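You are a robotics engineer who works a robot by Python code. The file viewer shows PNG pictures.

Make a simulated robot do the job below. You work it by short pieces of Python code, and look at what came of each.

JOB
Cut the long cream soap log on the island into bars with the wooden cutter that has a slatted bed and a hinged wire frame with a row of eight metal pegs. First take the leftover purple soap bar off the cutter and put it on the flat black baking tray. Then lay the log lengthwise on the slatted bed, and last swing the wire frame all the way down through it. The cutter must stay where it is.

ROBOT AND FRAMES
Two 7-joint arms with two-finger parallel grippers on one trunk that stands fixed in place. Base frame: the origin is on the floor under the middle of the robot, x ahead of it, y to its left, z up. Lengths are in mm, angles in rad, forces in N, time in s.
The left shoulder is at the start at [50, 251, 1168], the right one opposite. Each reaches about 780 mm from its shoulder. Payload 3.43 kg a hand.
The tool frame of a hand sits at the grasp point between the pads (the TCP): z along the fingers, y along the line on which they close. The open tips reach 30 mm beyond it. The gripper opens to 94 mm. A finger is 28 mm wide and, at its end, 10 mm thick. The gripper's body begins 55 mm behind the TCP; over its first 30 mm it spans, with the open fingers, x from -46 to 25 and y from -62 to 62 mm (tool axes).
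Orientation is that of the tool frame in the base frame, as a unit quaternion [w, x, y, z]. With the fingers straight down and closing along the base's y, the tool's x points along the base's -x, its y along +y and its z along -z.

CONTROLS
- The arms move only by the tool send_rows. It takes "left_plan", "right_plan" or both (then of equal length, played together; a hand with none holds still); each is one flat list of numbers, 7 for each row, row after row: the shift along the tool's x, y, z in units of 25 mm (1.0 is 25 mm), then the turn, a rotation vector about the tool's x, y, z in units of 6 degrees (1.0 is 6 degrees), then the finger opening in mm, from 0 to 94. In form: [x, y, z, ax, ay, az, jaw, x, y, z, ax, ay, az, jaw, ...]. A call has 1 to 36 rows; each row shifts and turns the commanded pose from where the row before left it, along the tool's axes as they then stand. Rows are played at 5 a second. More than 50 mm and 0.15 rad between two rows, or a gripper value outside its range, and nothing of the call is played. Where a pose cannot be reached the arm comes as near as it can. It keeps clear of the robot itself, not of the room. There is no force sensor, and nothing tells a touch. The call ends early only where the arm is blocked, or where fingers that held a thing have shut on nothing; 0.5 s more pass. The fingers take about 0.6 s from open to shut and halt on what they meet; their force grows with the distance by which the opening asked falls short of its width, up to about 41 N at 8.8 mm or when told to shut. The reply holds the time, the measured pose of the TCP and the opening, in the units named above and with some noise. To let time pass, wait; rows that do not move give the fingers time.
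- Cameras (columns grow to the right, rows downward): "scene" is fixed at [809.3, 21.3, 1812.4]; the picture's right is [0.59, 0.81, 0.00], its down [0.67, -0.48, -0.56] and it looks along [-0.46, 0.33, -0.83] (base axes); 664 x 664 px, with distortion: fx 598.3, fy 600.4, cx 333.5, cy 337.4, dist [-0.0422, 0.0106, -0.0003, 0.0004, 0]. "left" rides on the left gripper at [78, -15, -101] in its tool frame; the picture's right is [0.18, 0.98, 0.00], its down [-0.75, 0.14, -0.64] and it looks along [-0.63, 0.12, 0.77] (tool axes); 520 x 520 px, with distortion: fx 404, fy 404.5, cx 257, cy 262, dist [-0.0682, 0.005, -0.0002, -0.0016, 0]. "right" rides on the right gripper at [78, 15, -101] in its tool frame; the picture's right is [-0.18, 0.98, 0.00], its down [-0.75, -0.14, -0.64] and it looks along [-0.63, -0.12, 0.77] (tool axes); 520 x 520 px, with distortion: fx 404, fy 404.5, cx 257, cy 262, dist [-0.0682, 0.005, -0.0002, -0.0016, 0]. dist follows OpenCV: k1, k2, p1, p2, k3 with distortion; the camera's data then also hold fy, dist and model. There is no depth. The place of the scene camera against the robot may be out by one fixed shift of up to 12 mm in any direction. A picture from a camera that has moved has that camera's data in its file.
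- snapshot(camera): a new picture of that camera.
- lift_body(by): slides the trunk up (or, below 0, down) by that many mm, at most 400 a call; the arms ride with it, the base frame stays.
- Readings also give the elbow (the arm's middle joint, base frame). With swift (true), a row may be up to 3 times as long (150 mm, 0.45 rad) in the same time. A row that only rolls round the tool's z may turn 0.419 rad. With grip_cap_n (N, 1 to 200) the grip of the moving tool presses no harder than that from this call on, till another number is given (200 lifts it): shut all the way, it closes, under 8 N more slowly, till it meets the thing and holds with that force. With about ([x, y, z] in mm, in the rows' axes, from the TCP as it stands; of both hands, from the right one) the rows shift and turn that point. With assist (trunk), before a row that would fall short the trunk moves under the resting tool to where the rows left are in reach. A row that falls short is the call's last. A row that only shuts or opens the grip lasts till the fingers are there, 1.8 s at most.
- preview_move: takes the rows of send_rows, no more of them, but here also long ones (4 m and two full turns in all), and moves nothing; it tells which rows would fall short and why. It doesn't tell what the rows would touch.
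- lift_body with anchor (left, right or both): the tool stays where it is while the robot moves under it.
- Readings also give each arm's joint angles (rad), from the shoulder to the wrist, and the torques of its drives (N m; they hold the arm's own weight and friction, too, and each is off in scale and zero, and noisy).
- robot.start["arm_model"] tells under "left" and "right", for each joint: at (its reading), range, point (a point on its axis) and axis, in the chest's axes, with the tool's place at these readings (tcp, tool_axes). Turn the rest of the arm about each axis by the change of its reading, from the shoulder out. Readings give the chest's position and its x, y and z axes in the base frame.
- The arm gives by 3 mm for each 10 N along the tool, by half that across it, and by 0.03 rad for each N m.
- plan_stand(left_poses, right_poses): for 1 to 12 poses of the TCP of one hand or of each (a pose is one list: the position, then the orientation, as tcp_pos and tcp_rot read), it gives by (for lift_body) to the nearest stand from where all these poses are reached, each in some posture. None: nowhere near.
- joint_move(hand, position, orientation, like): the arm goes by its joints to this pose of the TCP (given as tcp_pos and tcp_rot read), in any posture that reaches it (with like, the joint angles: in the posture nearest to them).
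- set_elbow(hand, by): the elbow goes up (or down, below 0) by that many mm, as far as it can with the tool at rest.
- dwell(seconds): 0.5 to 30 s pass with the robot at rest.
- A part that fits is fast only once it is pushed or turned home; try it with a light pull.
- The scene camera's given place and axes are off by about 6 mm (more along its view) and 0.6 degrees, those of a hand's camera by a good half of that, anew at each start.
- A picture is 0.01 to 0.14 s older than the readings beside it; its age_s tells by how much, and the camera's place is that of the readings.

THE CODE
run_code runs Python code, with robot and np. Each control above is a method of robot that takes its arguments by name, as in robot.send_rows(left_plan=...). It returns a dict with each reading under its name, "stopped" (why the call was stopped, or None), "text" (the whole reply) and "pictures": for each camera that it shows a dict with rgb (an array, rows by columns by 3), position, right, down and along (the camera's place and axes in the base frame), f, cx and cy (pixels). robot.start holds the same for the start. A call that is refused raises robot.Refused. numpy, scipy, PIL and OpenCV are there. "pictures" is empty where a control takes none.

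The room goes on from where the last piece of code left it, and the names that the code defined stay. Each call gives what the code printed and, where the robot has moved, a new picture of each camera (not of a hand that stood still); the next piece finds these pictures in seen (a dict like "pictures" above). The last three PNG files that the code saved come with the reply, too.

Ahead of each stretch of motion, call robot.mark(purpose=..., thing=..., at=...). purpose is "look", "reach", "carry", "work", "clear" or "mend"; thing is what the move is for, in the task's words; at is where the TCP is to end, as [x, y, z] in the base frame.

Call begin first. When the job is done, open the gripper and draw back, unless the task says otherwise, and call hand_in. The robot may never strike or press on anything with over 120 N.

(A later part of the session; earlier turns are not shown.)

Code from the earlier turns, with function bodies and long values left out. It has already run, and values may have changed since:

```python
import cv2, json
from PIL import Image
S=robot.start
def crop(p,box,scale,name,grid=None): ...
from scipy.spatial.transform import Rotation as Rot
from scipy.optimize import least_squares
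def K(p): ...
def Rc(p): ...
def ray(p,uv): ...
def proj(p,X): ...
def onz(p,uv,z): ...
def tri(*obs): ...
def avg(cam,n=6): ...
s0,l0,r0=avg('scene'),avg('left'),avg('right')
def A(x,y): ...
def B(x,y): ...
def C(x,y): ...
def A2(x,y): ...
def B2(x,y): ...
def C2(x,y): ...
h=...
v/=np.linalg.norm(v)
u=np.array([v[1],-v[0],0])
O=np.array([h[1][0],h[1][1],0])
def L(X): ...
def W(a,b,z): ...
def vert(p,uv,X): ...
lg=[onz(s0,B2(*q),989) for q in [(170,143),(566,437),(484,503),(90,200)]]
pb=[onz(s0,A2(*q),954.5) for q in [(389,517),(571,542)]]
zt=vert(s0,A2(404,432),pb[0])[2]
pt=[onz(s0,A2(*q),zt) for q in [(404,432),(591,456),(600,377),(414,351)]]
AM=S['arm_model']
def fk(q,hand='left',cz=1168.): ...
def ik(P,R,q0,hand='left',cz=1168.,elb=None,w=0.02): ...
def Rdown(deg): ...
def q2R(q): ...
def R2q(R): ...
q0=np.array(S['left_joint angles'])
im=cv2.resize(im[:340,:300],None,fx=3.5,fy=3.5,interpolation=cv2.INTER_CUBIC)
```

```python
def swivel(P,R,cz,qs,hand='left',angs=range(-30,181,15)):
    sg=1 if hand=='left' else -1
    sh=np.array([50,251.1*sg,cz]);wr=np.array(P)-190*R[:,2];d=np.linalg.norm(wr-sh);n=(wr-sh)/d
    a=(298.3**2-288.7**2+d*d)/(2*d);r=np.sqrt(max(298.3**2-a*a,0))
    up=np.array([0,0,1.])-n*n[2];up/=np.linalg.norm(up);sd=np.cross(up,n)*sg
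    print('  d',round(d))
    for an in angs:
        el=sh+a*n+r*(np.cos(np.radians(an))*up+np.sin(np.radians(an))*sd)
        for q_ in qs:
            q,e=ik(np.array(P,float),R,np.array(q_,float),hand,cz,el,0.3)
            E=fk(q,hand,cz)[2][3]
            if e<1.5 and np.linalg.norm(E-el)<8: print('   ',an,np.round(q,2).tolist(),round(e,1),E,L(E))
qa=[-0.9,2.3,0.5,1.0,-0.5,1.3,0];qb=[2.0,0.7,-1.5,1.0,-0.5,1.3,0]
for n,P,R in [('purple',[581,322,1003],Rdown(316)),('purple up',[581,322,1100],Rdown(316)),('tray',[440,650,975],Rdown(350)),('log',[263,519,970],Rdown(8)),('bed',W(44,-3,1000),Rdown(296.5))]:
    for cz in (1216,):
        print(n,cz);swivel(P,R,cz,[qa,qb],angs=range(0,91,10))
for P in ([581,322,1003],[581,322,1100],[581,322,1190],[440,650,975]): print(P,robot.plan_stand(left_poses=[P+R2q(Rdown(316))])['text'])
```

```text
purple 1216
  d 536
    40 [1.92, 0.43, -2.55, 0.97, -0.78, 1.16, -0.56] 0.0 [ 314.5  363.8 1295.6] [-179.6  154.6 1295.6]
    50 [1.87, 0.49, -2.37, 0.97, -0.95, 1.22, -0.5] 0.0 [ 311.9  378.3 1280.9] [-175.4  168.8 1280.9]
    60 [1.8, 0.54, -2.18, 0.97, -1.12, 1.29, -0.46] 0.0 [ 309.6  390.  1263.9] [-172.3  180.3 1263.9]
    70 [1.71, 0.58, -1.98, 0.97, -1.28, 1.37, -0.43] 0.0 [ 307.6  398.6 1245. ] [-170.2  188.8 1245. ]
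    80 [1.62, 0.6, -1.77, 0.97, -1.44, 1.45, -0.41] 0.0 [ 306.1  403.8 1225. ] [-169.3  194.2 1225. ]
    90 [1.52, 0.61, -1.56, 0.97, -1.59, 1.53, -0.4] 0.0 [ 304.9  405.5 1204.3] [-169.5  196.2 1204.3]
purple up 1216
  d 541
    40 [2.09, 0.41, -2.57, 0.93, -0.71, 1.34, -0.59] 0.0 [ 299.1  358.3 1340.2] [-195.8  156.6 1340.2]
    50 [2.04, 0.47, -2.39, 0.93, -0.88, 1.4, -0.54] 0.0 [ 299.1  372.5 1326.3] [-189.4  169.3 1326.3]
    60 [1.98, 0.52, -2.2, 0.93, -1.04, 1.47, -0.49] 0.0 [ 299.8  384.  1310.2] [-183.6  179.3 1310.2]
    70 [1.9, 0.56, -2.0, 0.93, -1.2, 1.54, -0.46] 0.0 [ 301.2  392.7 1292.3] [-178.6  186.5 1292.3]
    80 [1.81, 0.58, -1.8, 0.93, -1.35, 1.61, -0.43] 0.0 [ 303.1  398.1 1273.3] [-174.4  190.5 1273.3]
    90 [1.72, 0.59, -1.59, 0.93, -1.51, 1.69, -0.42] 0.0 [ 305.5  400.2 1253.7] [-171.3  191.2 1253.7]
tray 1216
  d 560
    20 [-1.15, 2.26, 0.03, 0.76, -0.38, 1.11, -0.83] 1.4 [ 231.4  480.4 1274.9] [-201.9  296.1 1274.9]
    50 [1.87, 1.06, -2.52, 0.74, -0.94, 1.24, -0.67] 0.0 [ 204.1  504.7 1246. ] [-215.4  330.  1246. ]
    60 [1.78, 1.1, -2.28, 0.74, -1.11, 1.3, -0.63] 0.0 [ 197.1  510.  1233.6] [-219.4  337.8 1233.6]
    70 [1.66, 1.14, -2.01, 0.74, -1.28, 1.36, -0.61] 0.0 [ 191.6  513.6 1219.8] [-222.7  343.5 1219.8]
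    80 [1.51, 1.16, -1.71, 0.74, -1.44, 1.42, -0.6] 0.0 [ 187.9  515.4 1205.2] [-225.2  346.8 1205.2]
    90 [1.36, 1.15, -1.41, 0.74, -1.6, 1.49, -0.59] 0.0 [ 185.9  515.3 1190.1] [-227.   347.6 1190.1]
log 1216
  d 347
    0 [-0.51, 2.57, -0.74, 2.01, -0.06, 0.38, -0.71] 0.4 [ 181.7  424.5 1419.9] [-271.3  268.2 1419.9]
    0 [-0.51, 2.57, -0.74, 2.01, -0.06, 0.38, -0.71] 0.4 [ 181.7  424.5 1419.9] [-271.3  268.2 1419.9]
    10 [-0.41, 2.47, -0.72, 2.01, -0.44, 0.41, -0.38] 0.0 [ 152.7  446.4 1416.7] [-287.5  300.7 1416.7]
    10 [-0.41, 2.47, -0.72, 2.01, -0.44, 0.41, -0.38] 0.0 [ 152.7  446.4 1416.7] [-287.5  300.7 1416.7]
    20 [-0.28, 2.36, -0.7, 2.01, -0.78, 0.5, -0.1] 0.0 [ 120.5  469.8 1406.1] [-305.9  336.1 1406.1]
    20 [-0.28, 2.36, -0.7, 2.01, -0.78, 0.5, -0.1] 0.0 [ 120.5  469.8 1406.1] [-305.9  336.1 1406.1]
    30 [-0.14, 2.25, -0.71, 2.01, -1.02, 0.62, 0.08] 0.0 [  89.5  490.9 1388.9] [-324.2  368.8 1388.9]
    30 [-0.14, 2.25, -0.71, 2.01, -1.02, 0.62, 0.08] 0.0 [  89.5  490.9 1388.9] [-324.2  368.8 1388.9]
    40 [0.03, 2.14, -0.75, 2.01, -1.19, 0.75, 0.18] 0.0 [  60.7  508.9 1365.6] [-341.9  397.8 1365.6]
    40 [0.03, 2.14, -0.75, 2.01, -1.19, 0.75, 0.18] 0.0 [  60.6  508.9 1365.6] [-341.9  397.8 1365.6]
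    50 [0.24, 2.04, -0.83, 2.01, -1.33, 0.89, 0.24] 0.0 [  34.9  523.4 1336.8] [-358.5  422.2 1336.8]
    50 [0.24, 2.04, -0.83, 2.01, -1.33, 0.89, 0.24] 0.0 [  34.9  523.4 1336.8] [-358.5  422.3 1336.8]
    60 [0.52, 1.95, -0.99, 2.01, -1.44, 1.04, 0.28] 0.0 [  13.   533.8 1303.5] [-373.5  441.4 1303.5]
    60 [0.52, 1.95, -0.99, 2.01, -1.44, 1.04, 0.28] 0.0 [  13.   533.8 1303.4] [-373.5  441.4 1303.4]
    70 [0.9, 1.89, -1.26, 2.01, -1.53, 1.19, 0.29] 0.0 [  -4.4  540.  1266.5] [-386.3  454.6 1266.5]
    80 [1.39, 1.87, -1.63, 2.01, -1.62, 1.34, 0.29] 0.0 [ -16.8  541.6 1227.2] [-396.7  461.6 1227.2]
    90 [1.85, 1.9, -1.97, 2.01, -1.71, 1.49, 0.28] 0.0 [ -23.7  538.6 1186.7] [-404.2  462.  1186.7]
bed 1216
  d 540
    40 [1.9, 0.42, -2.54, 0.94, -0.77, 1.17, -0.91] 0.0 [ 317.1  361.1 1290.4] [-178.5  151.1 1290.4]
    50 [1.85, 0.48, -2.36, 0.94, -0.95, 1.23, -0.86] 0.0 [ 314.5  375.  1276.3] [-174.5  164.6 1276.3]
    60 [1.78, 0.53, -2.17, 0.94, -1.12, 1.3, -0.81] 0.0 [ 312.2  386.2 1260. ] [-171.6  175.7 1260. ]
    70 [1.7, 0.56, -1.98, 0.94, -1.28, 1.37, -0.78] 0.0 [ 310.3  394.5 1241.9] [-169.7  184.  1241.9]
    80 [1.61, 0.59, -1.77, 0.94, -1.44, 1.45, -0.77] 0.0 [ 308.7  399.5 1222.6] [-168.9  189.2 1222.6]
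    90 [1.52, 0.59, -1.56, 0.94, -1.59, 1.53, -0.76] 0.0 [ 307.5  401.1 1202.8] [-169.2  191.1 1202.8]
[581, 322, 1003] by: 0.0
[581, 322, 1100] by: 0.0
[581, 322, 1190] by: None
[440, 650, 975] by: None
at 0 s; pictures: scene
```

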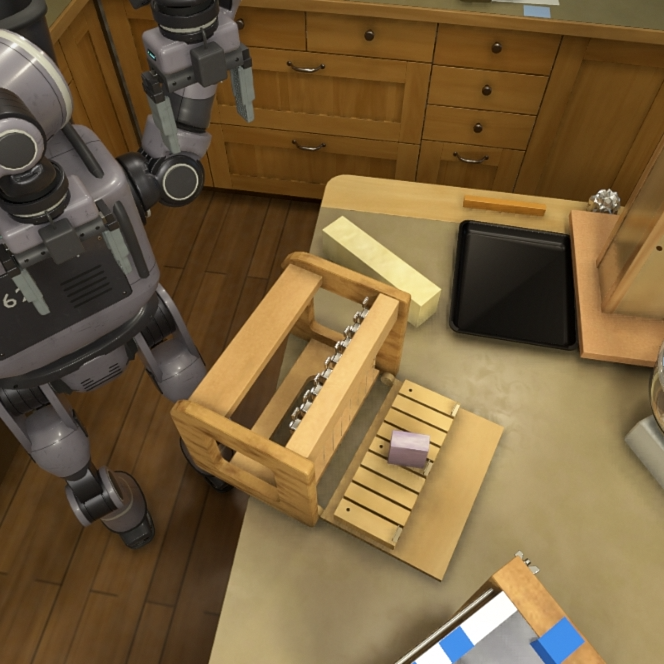

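```python
from scipy.spatial.transform import Slerp
from scipy.interpolate import PchipInterpolator
ST=dict(S)
def cur(hand='left'): return np.array(ST[hand+'_tcp_pos'],float),q2R(ST[hand+'_tcp_rot'])
def rows_from(poses,start=None):
    P,R=start if start is not None else cur()
    out=[]
    for p,r,j in poses:
        out+=list(R.T@(np.array(p)-P)/25)+list(np.degrees(Rot.from_matrix(R.T@r).as_rotvec())/6)+[float(j)]
        P,R=np.array(p,float),r
    return [float(x) for x in out]
def path(wps,j0,step=30,astep=0.12,start=None,ease=True):
    # smooth path through waypoints (P,R,jaw)
    P,R=start if start is not None else cur()
    Ps=np.array([P]+[np.array(w[0],float) for w in wps]);Rs=Rot.from_matrix([R]+[w[1] for w in wps]);Js=[j0]+[w[2] for w in wps]
    seg=[max(np.linalg.norm(Ps[i+1]-Ps[i])/step,(Rs[i].inv()*Rs[i+1]).magnitude()/astep,0.3) for i in range(len(wps))]
    T=np.concatenate([[0],np.cumsum(seg)]);n=int(np.ceil(T[-1]))+(2 if ease else 0)
    w=np.ones(n)
    if ease and n>=4: w[[0,-1]]=0.35;w[[1,-2]]=0.75
    t=np.clip(np.cumsum(w)/w.sum()*T[-1],0,T[-1])
    return list(zip(PchipInterpolator(T,Ps)(t),Slerp(T,Rs)(t).as_matrix(),np.interp(t,T,Js)))
def lean(R,deg): return R@Rot.from_rotvec([0,np.radians(deg),0]).as_matrix()
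Rp=lean(Rdown(316),10)
ps=path([(W(-60,100,1260),Rdown(270),80),(np.array([581,322,1003])-110*Rp[:,2],Rp,80),([581,322,1003],Rp,80)],94,step=35,astep=.14)
print(len(ps)); print(robot.preview_move(left_plan=rows_from(ps))['text'])
for P in [W(30,30,1130),W(30,120,1150),W(10,200,1180),W(-40,280,1200),W(-120,330,1250)]:
  for cz in (1168,1216):
    q,e=ik(P,Rp,np.array(qb),cz=cz,elb=np.array([200,550,cz+150]),w=0.02)
    tr=np.array([fk(q0+(q-q0)*t,cz=cz)[0] for t in np.linspace(0,1,21)])
    d=tr[-1]-tr[0];d/=np.linalg.norm(d)
    print(P,cz,np.round(q,2).tolist(),round(e,1),'dev',np.linalg.norm(np.cross(tr-tr[0],d),axis=1).max().round(),tr[::5].round().tolist())
print(proj(s0,[[0,0,1400],[0,0,1300],[265,-223,1371],[276,45,1475]]))
```

```text
23
every row is in reach
[ 557.7  345.8 1130. ] 1168 [2.13, 0.72, -2.07, 1.1, -1.08, 1.5, -0.47] 0.1 dev 208.0 [[212.0, 268.0, 1366.0], [242.0, 452.0, 1324.0], [351.0, 492.0, 1192.0], [477.0, 393.0, 1112.0], [558.0, 346.0, 1130.0]]
[ 557.7  345.8 1130. ] 1216 [2.1, 0.75, -2.16, 1.19, -1.06, 1.37, -0.46] 0.1 dev 200.0 [[212.0, 268.0, 1414.0], [249.0, 449.0, 1366.0], [359.0, 484.0, 1225.0], [479.0, 383.0, 1131.0], [558.0, 346.0, 1130.0]]
[ 517.5  426.3 1150. ] 1168 [2.27, 0.89, -2.18, 1.14, -1.07, 1.57, -0.61] 0.0 dev 184.0 [[212.0, 268.0, 1366.0], [229.0, 454.0, 1328.0], [323.0, 508.0, 1200.0], [445.0, 439.0, 1123.0], [517.0, 426.0, 1150.0]]
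[ 517.5  426.3 1150. ] 1216 [2.28, 0.91, -2.33, 1.23, -1.03, 1.42, -0.62] 0.0 dev 175.0 [[212.0, 268.0, 1414.0], [236.0, 452.0, 1368.0], [333.0, 498.0, 1232.0], [449.0, 424.0, 1142.0], [517.0, 426.0, 1150.0]]
[ 463.9  489.  1180. ] 1168 [2.47, 1.04, -2.28, 1.17, -1.11, 1.7, -0.72] 0.0 dev 164.0 [[212.0, 268.0, 1366.0], [212.0, 457.0, 1332.0], [291.0, 523.0, 1209.0], [406.0, 478.0, 1142.0], [464.0, 489.0, 1180.0]]
[ 463.9  489.  1180. ] 1216 [2.54, 1.05, -2.53, 1.28, -1.03, 1.51, -0.74] 0.0 dev 154.0 [[212.0, 268.0, 1414.0], [219.0, 456.0, 1370.0], [305.0, 509.0, 1236.0], [416.0, 453.0, 1159.0], [464.0, 489.0, 1180.0]]
[ 383.4  538.3 1200. ] 1168 [2.81, 1.24, -2.43, 1.3, -1.21, 1.87, -0.77] 0.1 dev 144.0 [[212.0, 268.0, 1366.0], [185.0, 461.0, 1334.0], [244.0, 535.0, 1213.0], [348.0, 510.0, 1159.0], [383.0, 538.0, 1200.0]]
[ 383.4  538.3 1200. ] 1216 [2.87, 1.32, -2.57, 1.42, -1.24, 1.77, -0.75] 0.1 dev 147.0 [[212.0, 268.0, 1414.0], [186.0, 461.0, 1376.0], [242.0, 534.0, 1247.0], [345.0, 506.0, 1180.0], [383.0, 538.0, 1200.0]]
[ 289.5  547.3 1250. ] 1168 [2.97, 1.27, -2.41, 1.29, -1.24, 2.01, -0.78] 58.5 dev 137.0 [[212.0, 268.0, 1366.0], [171.0, 463.0, 1338.0], [223.0, 540.0, 1224.0], [324.0, 521.0, 1186.0], [347.0, 549.0, 1242.0]]
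[ 289.5  547.3 1250. ] 1216 [0.66, 1.8, -0.1, 1.56, -1.22, 2.01, -0.74] 0.1 dev 51.0 [[212.0, 268.0, 1414.0], [231.0, 358.0, 1405.0], [247.0, 440.0, 1372.0], [265.0, 505.0, 1317.0], [290.0, 547.0, 1250.0]]
[[ -74.5   86.3]
 [ -33.6  153.7]
 [-228.6  338.5]
 [   8.   137. ]]
at 0 s; pictures: scene
```

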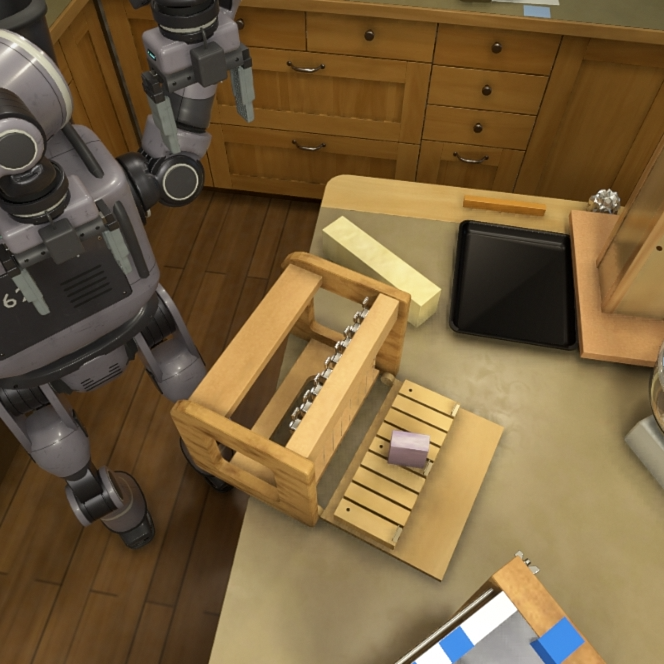

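```python
r=robot.preview_move(left_plan=rows_from(ps));print(r)
for ln in (0,5,10,15):
    Rp=lean(Rdown(316),ln)
    print(ln,Rp[:,2]*100)
    w=[(W(-60,100,1260),Rdown(270),80),(np.array([581,322,1003])-110*Rp[:,2],Rp,80),([581,322,1003],Rp,80),([581,322,1060],Rp,80),(W(40,200,1060),lean(Rdown(330),ln),80),([440,655,1030],lean(Rdown(368),ln),80),([440,655,975],lean(Rdown(368),ln),80),([263,519,1070],Rdown(8),80),([263,519,970],Rdown(8),80)]
    print(robot.preview_move(left_plan=rows_from(w))['text'])
    for cz in (1120,1168,1216):
        q,e=ik(np.array([581,322,1003.]),Rp,np.array(qa),cz=cz);print('  A',cz,np.round(q,2).tolist(),e,fk(q,cz=cz)[2][3])
```

```text
{'stopped': None, 'text': 'every row is in reach', 'every row is in reach': '', 'pictures': {}}
0 [   0.    0. -100.]
left hand would fall short: row 2, 3, 4 (row 2: joint 1, 2 at its end (1 is at the shoulder); short by 19.0 mm and 0.07 rad; another posture of the arm reaches the last pose; with assist the robot looks for a place from which the rows are in reach)
  A 1120 [-1.15, 2.57, 0.98, 1.03, -1.09, 1.43, -0.45] 9.121313409762676 [ 290.8  399.3 1214.9]
  A 1168 [-1.15, 2.57, 0.82, 1.11, -1.02, 1.26, -0.44] 14.407481369332775 [ 290.8  400.9 1260.3]
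  A 1216 [-1.15, 2.57, 0.68, 1.2, -0.97, 1.07, -0.43] 25.14438090653677 [ 290.6  402.6 1306.2]
5 [  6.3  -6.1 -99.6]
left hand would fall short: row 3 (row 3: joint 1, 2 at its end (1 is at the shoulder); short by 11.0 mm and 0.0 rad; another posture of the arm reaches the last pose; with assist the robot looks for a place from which the rows are in reach)
  A 1120 [-1.14, 2.57, 0.93, 1.02, -1.02, 1.37, -0.48] 0.0018092838375774946 [ 289.4  399.8 1217.8]
  A 1168 [-1.15, 2.57, 0.8, 1.09, -0.96, 1.21, -0.48] 4.235492638567666 [ 290.8  401.2 1259.9]
  A 1216 [-1.15, 2.57, 0.66, 1.19, -0.9, 1.01, -0.48] 15.401790334119488 [ 290.5  403.  1305.8]
10 [ 12.5 -12.1 -98.5]
every row is in reach
  A 1120 [-1.04, 2.57, 0.73, 1.1, -0.84, 1.21, -0.54] 0.0005129408229474827 [ 278.5  402.  1238.2]
  A 1168 [-1.1, 2.57, 0.69, 1.13, -0.83, 1.1, -0.54] 0.0003756599839478461 [ 285.9  402.5 1269.9]
  A 1216 [-1.15, 2.57, 0.63, 1.18, -0.82, 0.95, -0.54] 6.134244278811684 [ 290.4  403.4 1305.3]
15 [ 18.6 -18.  -96.6]
every row is in reach
  A 1120 [-0.98, 2.54, 0.65, 1.16, -0.75, 1.09, -0.58] 0.00029239743152225197 [ 268.5  409.4 1247. ]
  A 1168 [-1.06, 2.53, 0.64, 1.19, -0.77, 0.99, -0.57] 0.0003242834981725853 [ 276.9  411.8 1275.9]
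  A 1216 [-1.15, 2.54, 0.61, 1.19, -0.76, 0.89, -0.59] 0.00039223765916312185 [ 287.3  409.1 1303.8]
at 0 s; pictures: scene
```

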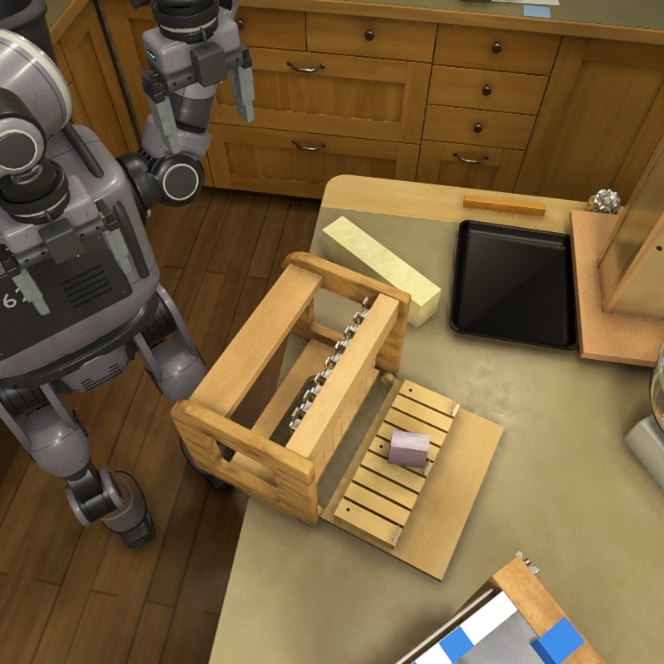

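```python
import itertools
def boxpts(x,y,z,n=4): return np.array(list(itertools.product(np.linspace(*x,n),np.linspace(*y,n),np.linspace(*z,n))))
def gpts(j):
    c=[boxpts((-14,14),(j/2,j/2+16),(-55,30)),boxpts((-14,14),(-j/2-16,-j/2),(-55,30)),boxpts((-25,25),(-62,62),(-115,-55),6),boxpts((-46,-25),(-22,22),(-105,-55)),boxpts((50,103),(-40,10),(-130,-80))]
    c.append(np.array([[40*np.cos(a),40*np.sin(a),z] for a in np.linspace(0,6.28,16) for z in np.linspace(-215,-115,6)]))
    return np.vstack(c)
def Ls(X): X=np.atleast_2d(X)-O; return np.c_[X@u,X@v,X[:,2]]
def dbox(X,lo,hi): return np.linalg.norm(np.maximum(np.maximum(np.array(lo)-X,X-np.array(hi)),0),axis=1).min()
FR=[((-250,-135,925),(-46,135,1141)),((-250,133,925),(-36,153,1150)),((-250,-155,925),(-36,-135,1150))]
def clr(P,R,j): X=Ls(gpts(j)@R.T+P); return min(dbox(X,*b) for b in FR)
def go(ps,**kw):
    global ST
    r=robot.send_rows(left_plan=rows_from(ps),**kw);ST=r
    print('stopped',r['stopped'],'t',r['clock'],'pos',np.array(r['left_tcp_pos']),'L',L(r['left_tcp_pos']),'err',np.array(r['left_tcp_pos'])-ps[-1][0],np.degrees(Rot.from_matrix(ps[-1][1].T@q2R(r['left_tcp_rot'])).as_rotvec()),'open',r['left_opening'])
    print(' q',r['left_joint angles'],'tau',r['left_joint torques'],'elbow',r['left_elbow'],'chest',r['chest position'])
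    return r
Rp=lean(Rdown(316),12);Pp=np.array([581,322,1003.])
ps=path([(W(-90,85,1270),lean(Rdown(275),8),85),(W(15,45,1190),lean(Rdown(308),12),80),(Pp-100*Rp[:,2],Rp,80)],94,step=35,astep=.13)
print(len(ps),[round(clr(*p)) for p in ps],clr(Pp,Rp,80))
t=robot.preview_move(left_plan=rows_from(ps))['text'];print(t)
if t.startswith('every'):
    robot.mark(purpose='reach',thing='purple soap bar',at=[581,322,1003])
    r=go(ps)
```

```text
22 [187, 186, 182, 177, 172, 165, 157, 148, 139, 129, 119, 108, 98, 89, 81, 65, 46, 25, 12, 19, 20, 12] 11.686510707007884
every row is in reach
stopped None t 4.8 pos [ 564.9  338.2 1099.9] L [  33.1   20.  1099.9] err [-1.1  1.8 -0.9] [-0.1  0.2 -0.2] open 80.0
 q [-0.895, 2.515, 0.681, 1.145, -0.784, 1.257, -0.564] tau [12.93, 3.22, 4.27, -2.73, 0.11, -0.25, -0.01] elbow [253.0, 414.9, 1311.9] chest [0.2, 0.3, 1168.1]
at 5 s; pictures: scene, left
```

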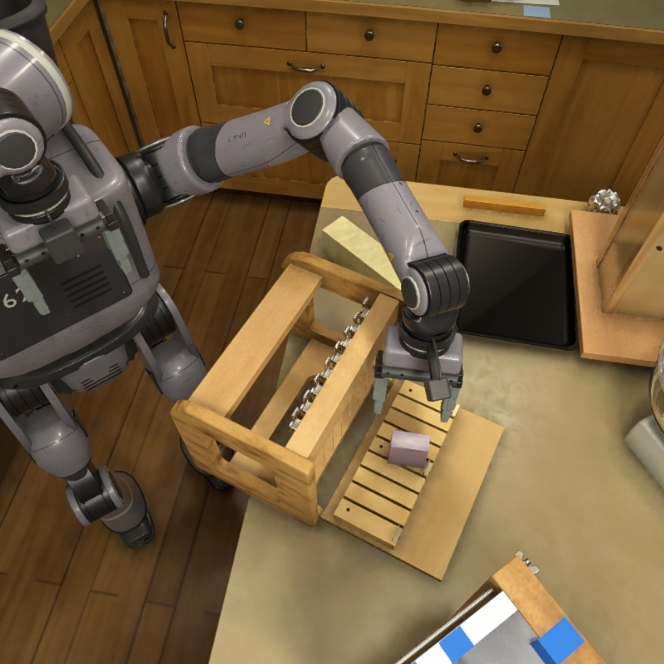

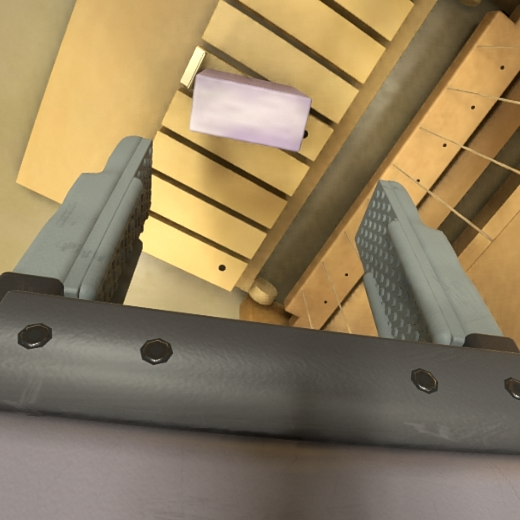

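```python
s1,l1=avg('scene'),avg('left');T1=cur()
crop(l1,(140,20,380,200),5,'a.png',10)
crop(l1,(170,190,370,340),6,'b.png',10)
crop(s1,(350,240,490,440),6,'c.png',10)
print(proj(l1,pt),proj(l1,h))
print([L(tri((s0,A2(*a)),(l1,b))[0]) for a,b in zip([(404,432),(591,456),(600,377),(414,351)],[(310,97),(197,74),(191,129),(299,151)])])
```

```text
[[320.  115.5]
 [207.6  94.1]
 [198.4 147.4]
 [306.3 167.7]] [[226.1 280. ]
 [307.3 148.2]
 [413.6 -22.8]]
[array([  24.1,  -26.4, 1023.1]), array([  73.2,  -12.6, 1036.3]), array([  66.1,    7.1, 1043.2]), array([  15.7,   -2.7, 1022.9])]
at 5 s; pictures: a.png, b.png, c.png
```

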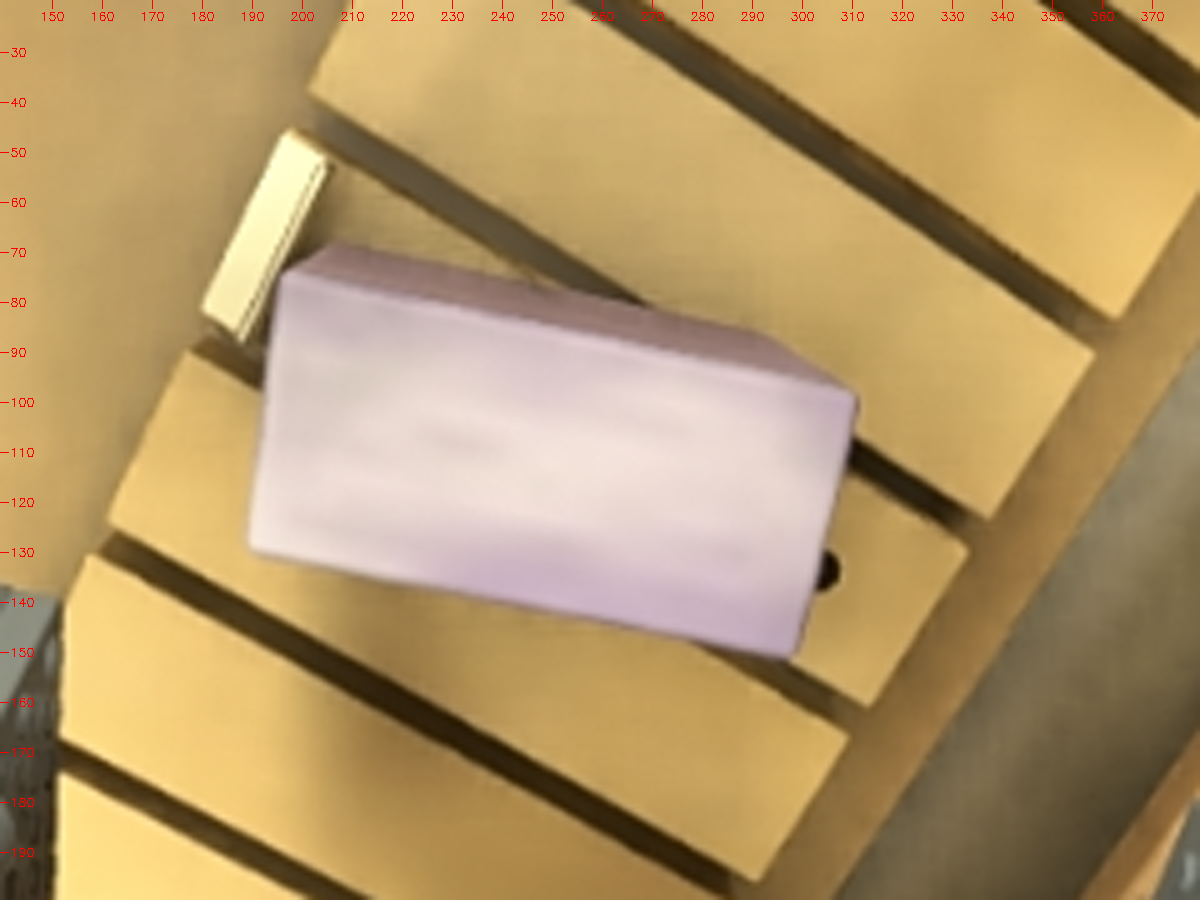

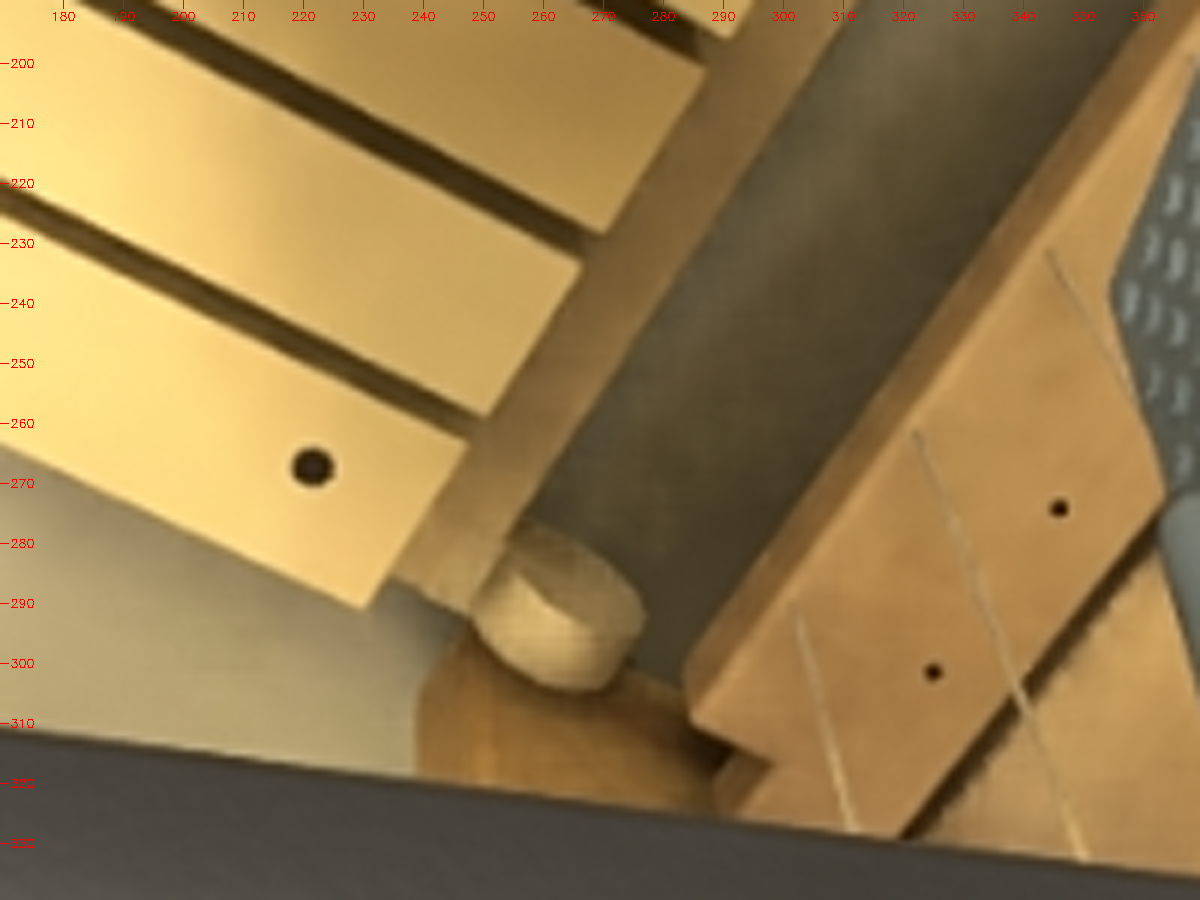

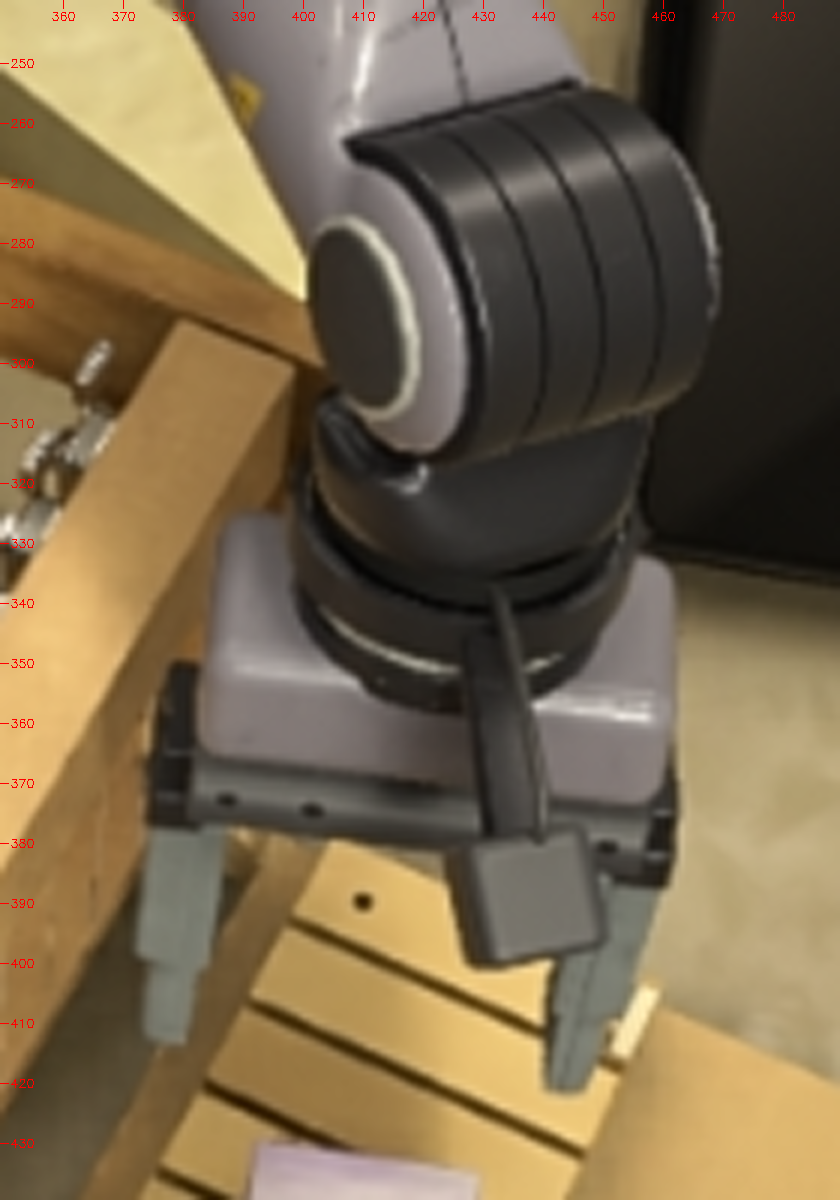

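```python
def tiles(items,name,half=20,sc=8,cols=4):
    ims=[]
    for p,c in items:
        x,y=int(round(c[0])),int(round(c[1]));im=np.pad(p['rgb'],((60,60),(60,60),(0,0)))[y-half+60:y+half+61,x-half+60:x+half+61]
        im=cv2.resize(im,None,fx=sc,fy=sc,interpolation=cv2.INTER_CUBIC)
        cv2.circle(im,(int((c[0]-x+half+.5)*sc),int((c[1]-y+half+.5)*sc)),2,(255,0,0),-1)
        cv2.putText(im,'%.1f,%.1f'%tuple(c),(3,14),0,0.5,(255,0,0),1);ims.append(im)
    while len(ims)%cols: ims.append(ims[0]*0)
    Image.fromarray(np.vstack([np.hstack(ims[i:i+cols]) for i in range(0,len(ims),cols)])).save(name)
    sz=(2*half+1)*sc
    def back(X,Y):
        i=(Y//sz)*cols+X//sz;c=items[i][1];return (round(c[0])-half+(X%sz)/sc-.5,round(c[1])-half+(Y%sz)/sc-.5)
    return back
T0=(np.array(S['left_tcp_pos']),q2R(S['left_tcp_rot']));TR=(np.array(S['right_tcp_pos']),q2R(S['right_tcp_rot']))
it=[]
for p,T,j in [(s0,T0,93.7),(s0,TR,93.8),(s1,T1,80),(l1,T1,80)]:
    for sg in (-1,1): it.append((p,proj(p,T[0]+T[1]@[0,sg*j/2,30])[0]))
bk=tiles(it,'a.png')
crop(l1,(0,110,520,420),2.4,'b.png',20)
crop(l1,(340,0,520,260),4,'c.png',20)
```

```text
at 5 s; pictures: a.png, b.png, c.png
```

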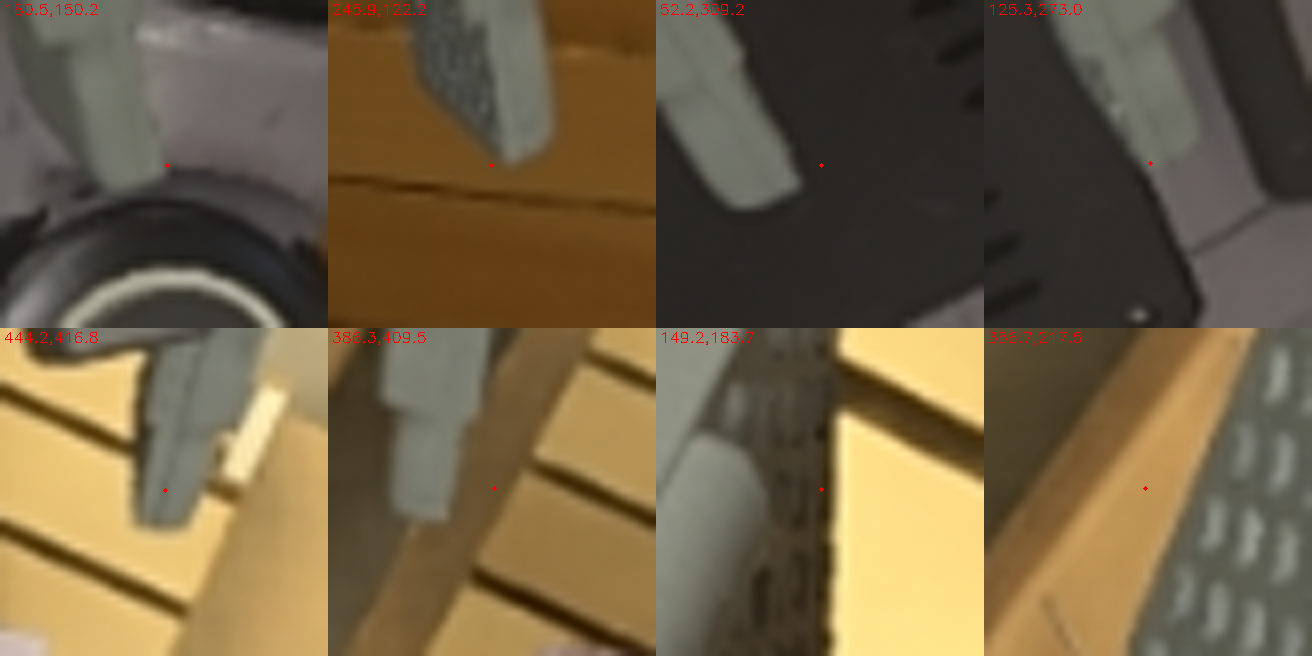

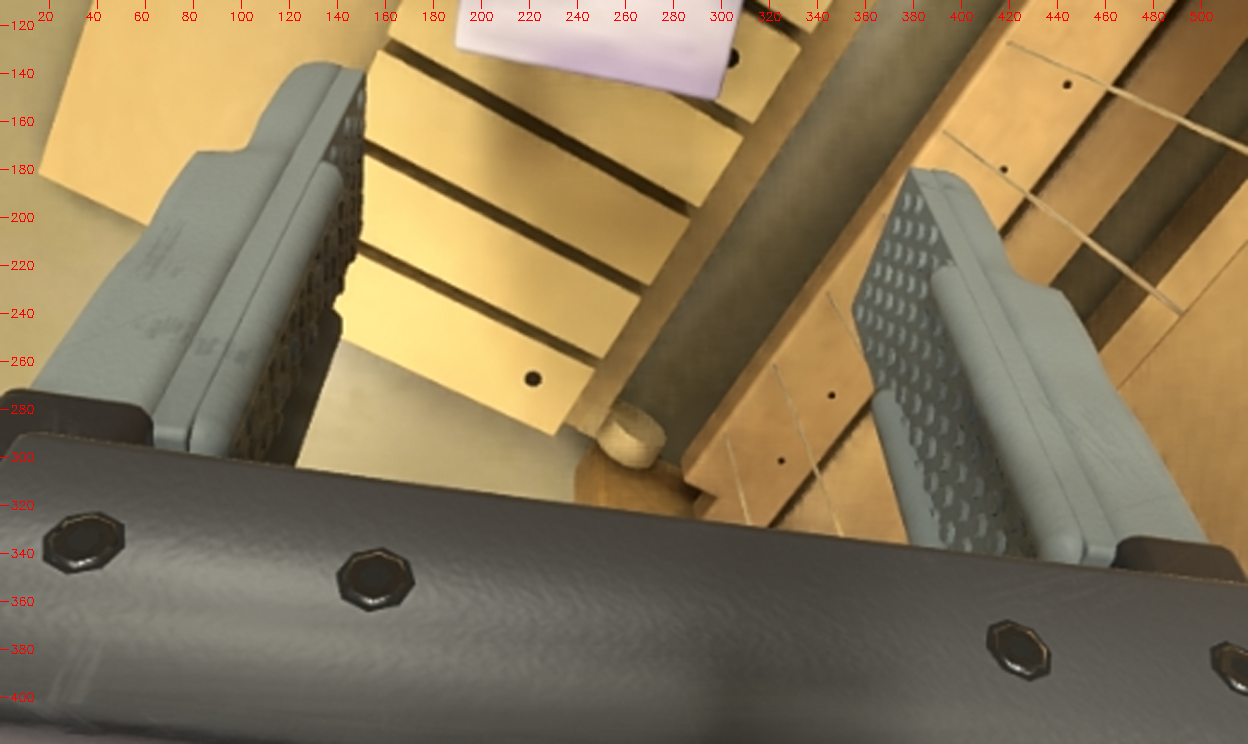

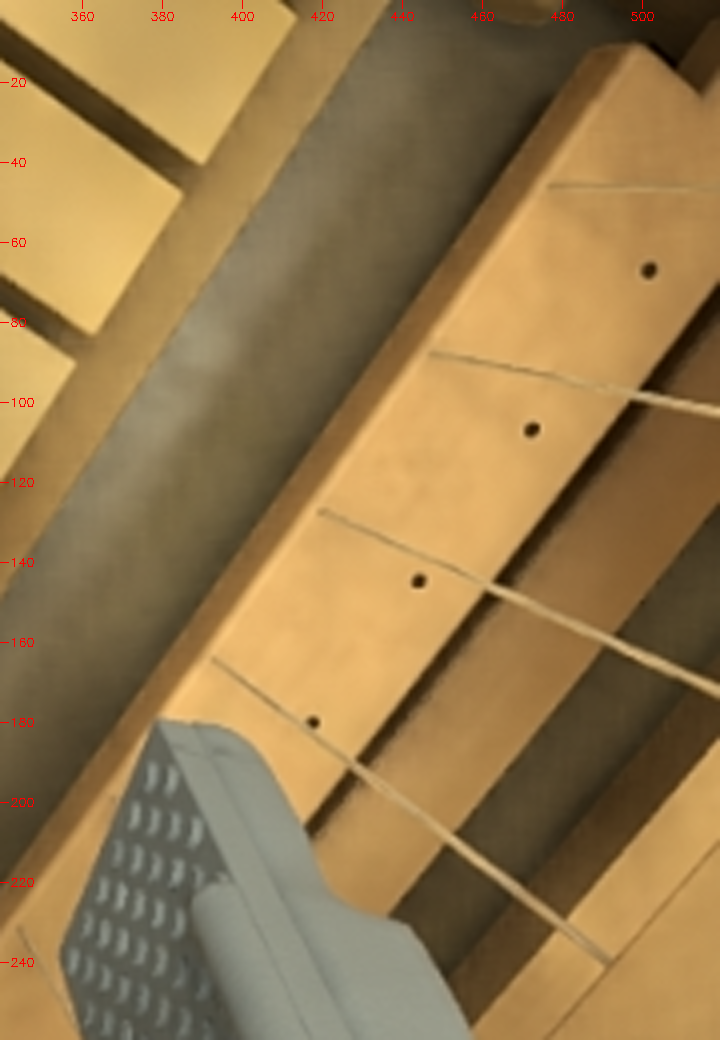

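```python
def Z(x0,y0,sc): return lambda x,y:(x0+x/sc-.5,y0+y/sc-.5)
a3,b3,b4=Z(140,20,5),Z(170,190,6),Z(0,110,2.4)
s0['cam']=s1['cam']='scene';l0['cam']=l1['cam']='left';r0['cam']='right'
def TP(T,x): return T[0]+T[1]@np.array(x,float)
known=[(s0,TP(T0,[-14,-46.85,30]),bk(165,177)),(s0,TP(T0,[-14,46.85,30]),bk(506,169)),(s0,TP(T0,[14,46.85,30]),bk(418,80)),
 (s0,TP(TR,[-14,-46.9,30]),bk(802,190)),(s0,TP(TR,[-14,46.9,30]),bk(1150,175)),
 (s1,TP(T1,[14,-40,30]),bk(136,527)),(s1,TP(T1,[14,40,30]),bk(447,522)),
 (l1,TP(T1,[14,-40,30]),b4(364,70)),(l1,TP(T1,[14,40,30]),b4(911,167)),(l1,TP(T1,[-14,40,30]),b4(852,308))]
obs={'h0':[(s0,A2(502,151)),(l0,C2(903,300)),(l1,b3(313,467))],
'h1':[(s0,A2(356,433)),(l0,C2(568,374)),(l1,a3(820,570))],
'h2':[(s0,A2(191,748)),(l0,C2(253,443))],
'b1':[(s0,A2(478,97)),(l0,C2(943,250)),(l1,b3(366,611))],
'b4':[(s0,A2(120,770)),(l0,C2(195,415))],
'p2':[(s0,A2(971,340)),(l1,b4(39,174))],
'pu0':[(s0,A2(404,432)),(l1,a3(859,393))],'pu1':[(s0,A2(591,456)),(l1,a3(281,270))],'pu2':[(s0,A2(600,377)),(l1,a3(247,549))],'pu3':[(s0,A2(414,351)),(l1,a3(796,659))],
'pb1':[(s0,A2(571,542)),(l1,a3(333,241))],
'lg1':[(s0,B2(566,437)),(l0,B(906,520))],'lg0':[(s0,B2(170,143)),(l0,B(1084,28))],'lg3':[(s0,B2(90,200)),(l0,B(968,13))],
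'tb0':[(s0,Z(270,240,6)(121,143)),(l0,B(565,376))],'tb1':[(s0,Z(270,240,6)(312,218)),(l0,B(590,506))],
'pg0':[(s0,Z(270,240,6)(775,368)),(l0,C2(1035,592))],'pg1':[(s0,Z(270,240,6)(660,319)),(l0,C2(1014,497))]}
def corr(p,c):
    q=dict(p);R=Rc(p);q['position']=np.array(p['position'])+R.T@c[:3]
    R2=Rot.from_rotvec(np.radians(c[3:])).as_matrix()@R;q['right'],q['down'],q['along']=R2;return q
def BA(verbose=True):
    global CC,PT
    names=list(obs);x0=np.concatenate([np.zeros(12)]+[tri(*obs[n])[0] for n in names])
    def f(x):
        cc={'scene':x[:6],'left':x[6:12]};e=[x[:3]/[8,8,11],x[3:6]/.5,x[6:9]/2.5,x[9:12]/.3]
        for p,X,uv in known: e.append((proj(corr(p,cc[p['cam']]),X)[0]-uv)/(1.0 if p['cam']=='scene' else 2))
        for i,n in enumerate(names):
            for p,uv in obs[n]: e.append((proj(corr(p,cc[p['cam']]),x[12+3*i:15+3*i])[0]-uv)/(0.6 if p['cam']=='scene' else 1.0))
        return np.concatenate(e)
    s=least_squares(f,x0);x=s.x;CC={'scene':x[:6],'left':x[6:12],'right':np.zeros(6)};PT={n:x[12+3*i:15+3*i] for i,n in enumerate(names)}
    print({k:np.round(c,2).tolist() for k,c in CC.items()},'rms',np.sqrt(np.mean(s.fun**2)),np.abs(s.fun).max())
    if verbose:
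        for n in names: print(n,PT[n],L(PT[n]))
def cp(p): return corr(p,CC[p['cam']])
BA()
```

```text
{'scene': [2.71, 2.38, 2.32, 0.2, -0.24, 0.15], 'left': [-1.92, 2.27, 3.86, -0.01, 0.09, -0.03], 'right': [0.0, 0.0, 0.0, 0.0, 0.0, 0.0]} rms 0.40243479129939247 1.545561317298199
h0 [501.9 406.4 950.6] [  7.1 109.1 950.6]
h1 [551.2 306.6 950.4] [  6.7  -2.2 950.4]
h2 [600.5 206.2 950.7] [   6.  -114.   950.7]
b1 [481.  413.3 950. ] [ -8.4 124.7 950. ]
b4 [593.2 186.  948.9] [  -9.5 -128.8  948.9]
p2 [634.9 498.2 923.8] [167.2 131.9 923.8]
pu0 [ 578.   297.  1013.4] [  26.4  -22.7 1013.4]
pu1 [ 616.2  335.  1016.4] [  77.6   -5.8 1016.4]
pu2 [ 598.7  352.5 1016.4] [  69.7   17.7 1016.4]
pu3 [ 560.2  314.8 1014.6] [  18.5    1.1 1014.6]
pb1 [616.9 335.3 953.4] [ 78.4  -5.8 953.4]
lg1 [389.2 567.5 982.2] [-21.8 303.6 982.2]
lg0 [142.7 531.2 983.6] [-258.5  381.2  983.6]
lg3 [149.4 479.5 981.6] [-275.7  331.9  981.6]
tb0 [ 286.3  324.7 1116.5] [-222.2  132.2 1116.5]
tb1 [ 336.8  348.3 1119.5] [-166.6  130.8 1119.5]
pg0 [ 448.3  403.8 1134.6] [ -42.   130.7 1134.6]
pg1 [ 420.9  390.5 1134.5] [ -72.4  131.  1134.5]
at 5 s; pictures: none, as the robot has not moved
```

```python
v=PT['h0']-PT['h2'];v[2]=0;v/=np.linalg.norm(v);u=np.array([v[1],-v[0],0]);O=PT['h1']*[1,1,0]
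print('yaw',np.degrees(np.arctan2(u[1],u[0])))
c0,c1=cp(s0),cp(l1)
for z in (950.5,956,962,968):
    print(z,[L(onz(c1,a3(*q),z)) for q in [(290,127),(332,165),(241,346),(200,309)]],[L(onz(c0,A2(*q),z)) for q in [(583,569),(568,562),(597,497),(616,503)]])
print('slat',[L(onz(c1,a3(*q),950.5)) for q in [(308,92),(191,350),(107,520),(968,548),(866,708)]])
print('table',vert(c0,B2(468,591),onz(c0,B2(484,503),982.5)))
for z in (940,950): print('tray',[onz(c0,B2(*q),z) for q in [(642,157),(1085,218),(1112,685),(594,605)]])
print('floor',[onz(c0,B2(*q),922) for q in [(680,222),(1052,280),(1062,655),(634,590)]])
print('next',[onz(c0,B2(*q),945) for q in [(1086,122),(1128,692)]])
crop(np.clip(s0['rgb']*3.,0,255).astype(np.uint8),(440,205,590,360),6,'a.png',10)
```

```text
yaw 26.226244130564083
950.5 [array([ 81.3, -11.7, 950.5]), array([ 75.2, -10.5, 950.5]), array([ 75.6,  12.7, 950.5]), array([ 81.7,  11.4, 950.5])] [array([ 79.2,  -7.8, 950.5]), array([ 74.3,  -7.9, 950.5]), array([ 73.9,  15.4, 950.5]), array([ 79.8,  16.4, 950.5])]
956 [array([ 80.8, -11.9, 956. ]), array([ 74.9, -10.7, 956. ]), array([ 75.2,  12. , 956. ]), array([ 81.2,  10.7, 956. ])] [array([ 79.4, -10.1, 956. ]), array([ 74.5, -10.2, 956. ]), array([ 74.1,  13. , 956. ]), array([ 80. ,  13.9, 956. ])]
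962 [array([ 80.3, -12.1, 962. ]), array([ 74.5, -10.9, 962. ]), array([ 74.8,  11.3, 962. ]), array([ 80.7,  10. , 962. ])] [array([ 79.6, -12.7, 962. ]), array([ 74.8, -12.7, 962. ]), array([ 74.4,  10.3, 962. ]), array([ 80.2,  11.2, 962. ])]
968 [array([ 79.8, -12.3, 968. ]), array([ 74.1, -11.2, 968. ]), array([ 74.4,  10.5, 968. ]), array([ 80.2,   9.3, 968. ])] [array([ 79.8, -15.2, 968. ]), array([ 75. , -15.3, 968. ]), array([ 74.6,   7.6, 968. ]), array([ 80.4,   8.5, 968. ])]
slat [array([ 81.2, -16. , 950.5]), array([ 80.6,  16.1, 950.5]), array([ 81.1,  39.3, 950.5]), array([-14.8, -11.8, 950.5]), array([-14.8,  11.9, 950.5])]
table [396.7 514.7 916.6]
tray [array([254.3, 747.7, 940. ]), array([414.6, 901.2, 940. ]), array([609.5, 698.2, 940. ]), array([445.9, 542.3, 940. ])]
tray [array([260.7, 739.4, 950. ]), array([419.1, 891.1, 950. ]), array([611.8, 690.4, 950. ]), array([450.1, 536.4, 950. ])]
floor [array([287.9, 747.2, 922. ]), array([425.4, 873.1, 922. ]), array([581.3, 706. , 922. ]), array([442.8, 573.4, 922. ])]
next [array([371.5, 948.5, 945. ]), array([617.2, 697.3, 945. ])]
at 5 s; pictures: a.png
```

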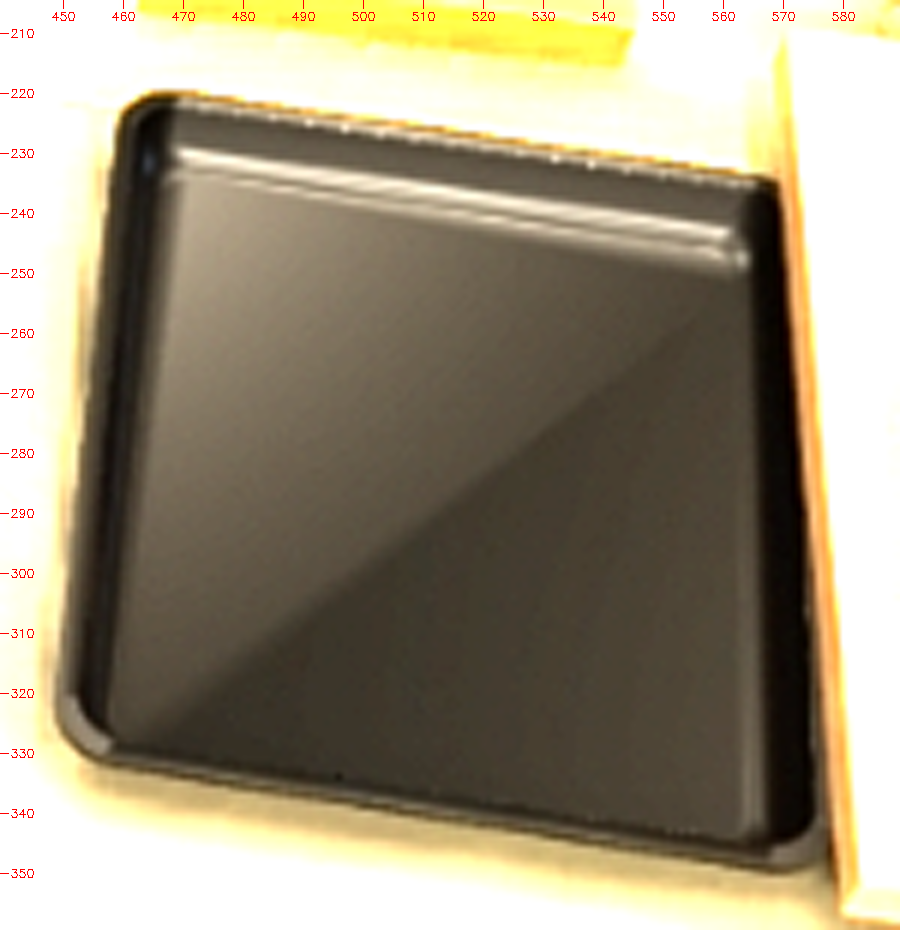

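```python
Rp=lean(Rdown(315),12);Pp=np.array([588.3,324.8,1004.])-Rdown(315)[:,0]*2.5
ps=path([(Pp-55*Rp[:,2],Rp,76),(Pp,Rp,74)],80,step=22)
ps.append((Pp,Rp,74))
print([round(clr(*p)) for p in ps])
t=robot.preview_move(left_plan=rows_from(ps))['text'];print(t)
if t.startswith('every'):
    r=go(ps[:-1])
    if np.linalg.norm(cur()[0]-Pp)<4 and not r['stopped']:
        r=robot.send_rows(left_plan=[0,0,0,0,0,0,0],grip_cap_n=18);ST=r;print(r['text'])
```

```text
[4, 7, 10, 11, 12, 12, 12, 12]
every row is in reach
stopped None t 6.8 pos [ 585.6  324.3 1005.2] L [  38.7    0.7 1005.2] err [-0.9 -2.3  1.2] [-0.  -0.3  0. ] open 74.0
 q [-1.103, 2.571, 0.67, 1.1, -0.784, 1.077, -0.6] tau [13.62, 1.88, 4.01, -3.06, 0.15, -0.19, -0.05] elbow [290.9, 403.5, 1272.0] chest [0.1, 0.2, 1168.1]
clock: 8.2
left_tcp_pos: [585.7, 324.6, 1005.3]
left_tcp_rot: [0.039, 0.919, -0.381, 0.094]
left_opening: 59.2
left_joint angles: [-1.103, 2.569, 0.67, 1.1, -0.782, 1.077, -0.602]
left_joint torques: [13.01, 1.98, 3.99, -3.0, 0.14, -0.17, 0.01]
left_elbow: [288.0, 401.5, 1271.9]
right_tcp_pos: [276.5, 45.2, 1284.7]
right_tcp_rot: [0.001, 0.0, 1.0, 0.0]
right_opening: 93.8
right_joint angles: [2.306, -0.026, -1.312, 1.349, -0.864, 1.894, -1.546]
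right_joint torques: [8.12, 3.22, 4.44, -3.14, 0.06, 0.06, -0.04]
right_elbow: [265.5, -223.4, 1371.7]
left joints allow a turn about the tool's z of: [2.443, -3.491]
trunk travel left (down, up): [-384.0, 48.0]
chest position: [0.1, 0.2, 1168.1]
chest axes: [[1.0, 0.0, 0.0], [0.0, 1.0, 0.0], [0.0, 0.0, 1.0]]
at 8 s; pictures: scene, left
```

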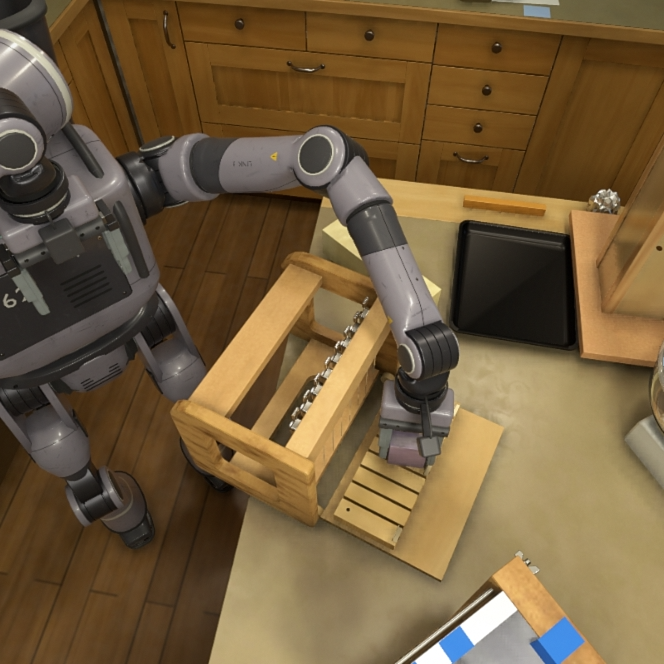

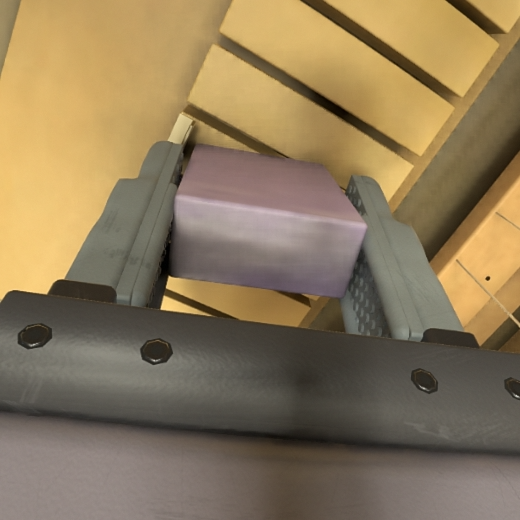

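```python
r=robot.snapshot(camera='left');print(r['text'])
l2=avg('left');l2['cam']='left';s2=avg('scene');s2['cam']='scene';T2=cur()
crop(l2,(100,80,440,350),3.5,'a.png',20)
crop(s2,(340,330,480,500),6,'b.png',10)
for j in (53,59): print(j,proj(cp(l2),[TP(T2,[14,-j/2,30]),TP(T2,[14,j/2,30])]))
```

```text
taken
53 [[193.9 143.6]
 [344.7 169.8]]
59 [[185.  142.1]
 [352.8 171.3]]
at 8 s; pictures: a.png, b.png
```

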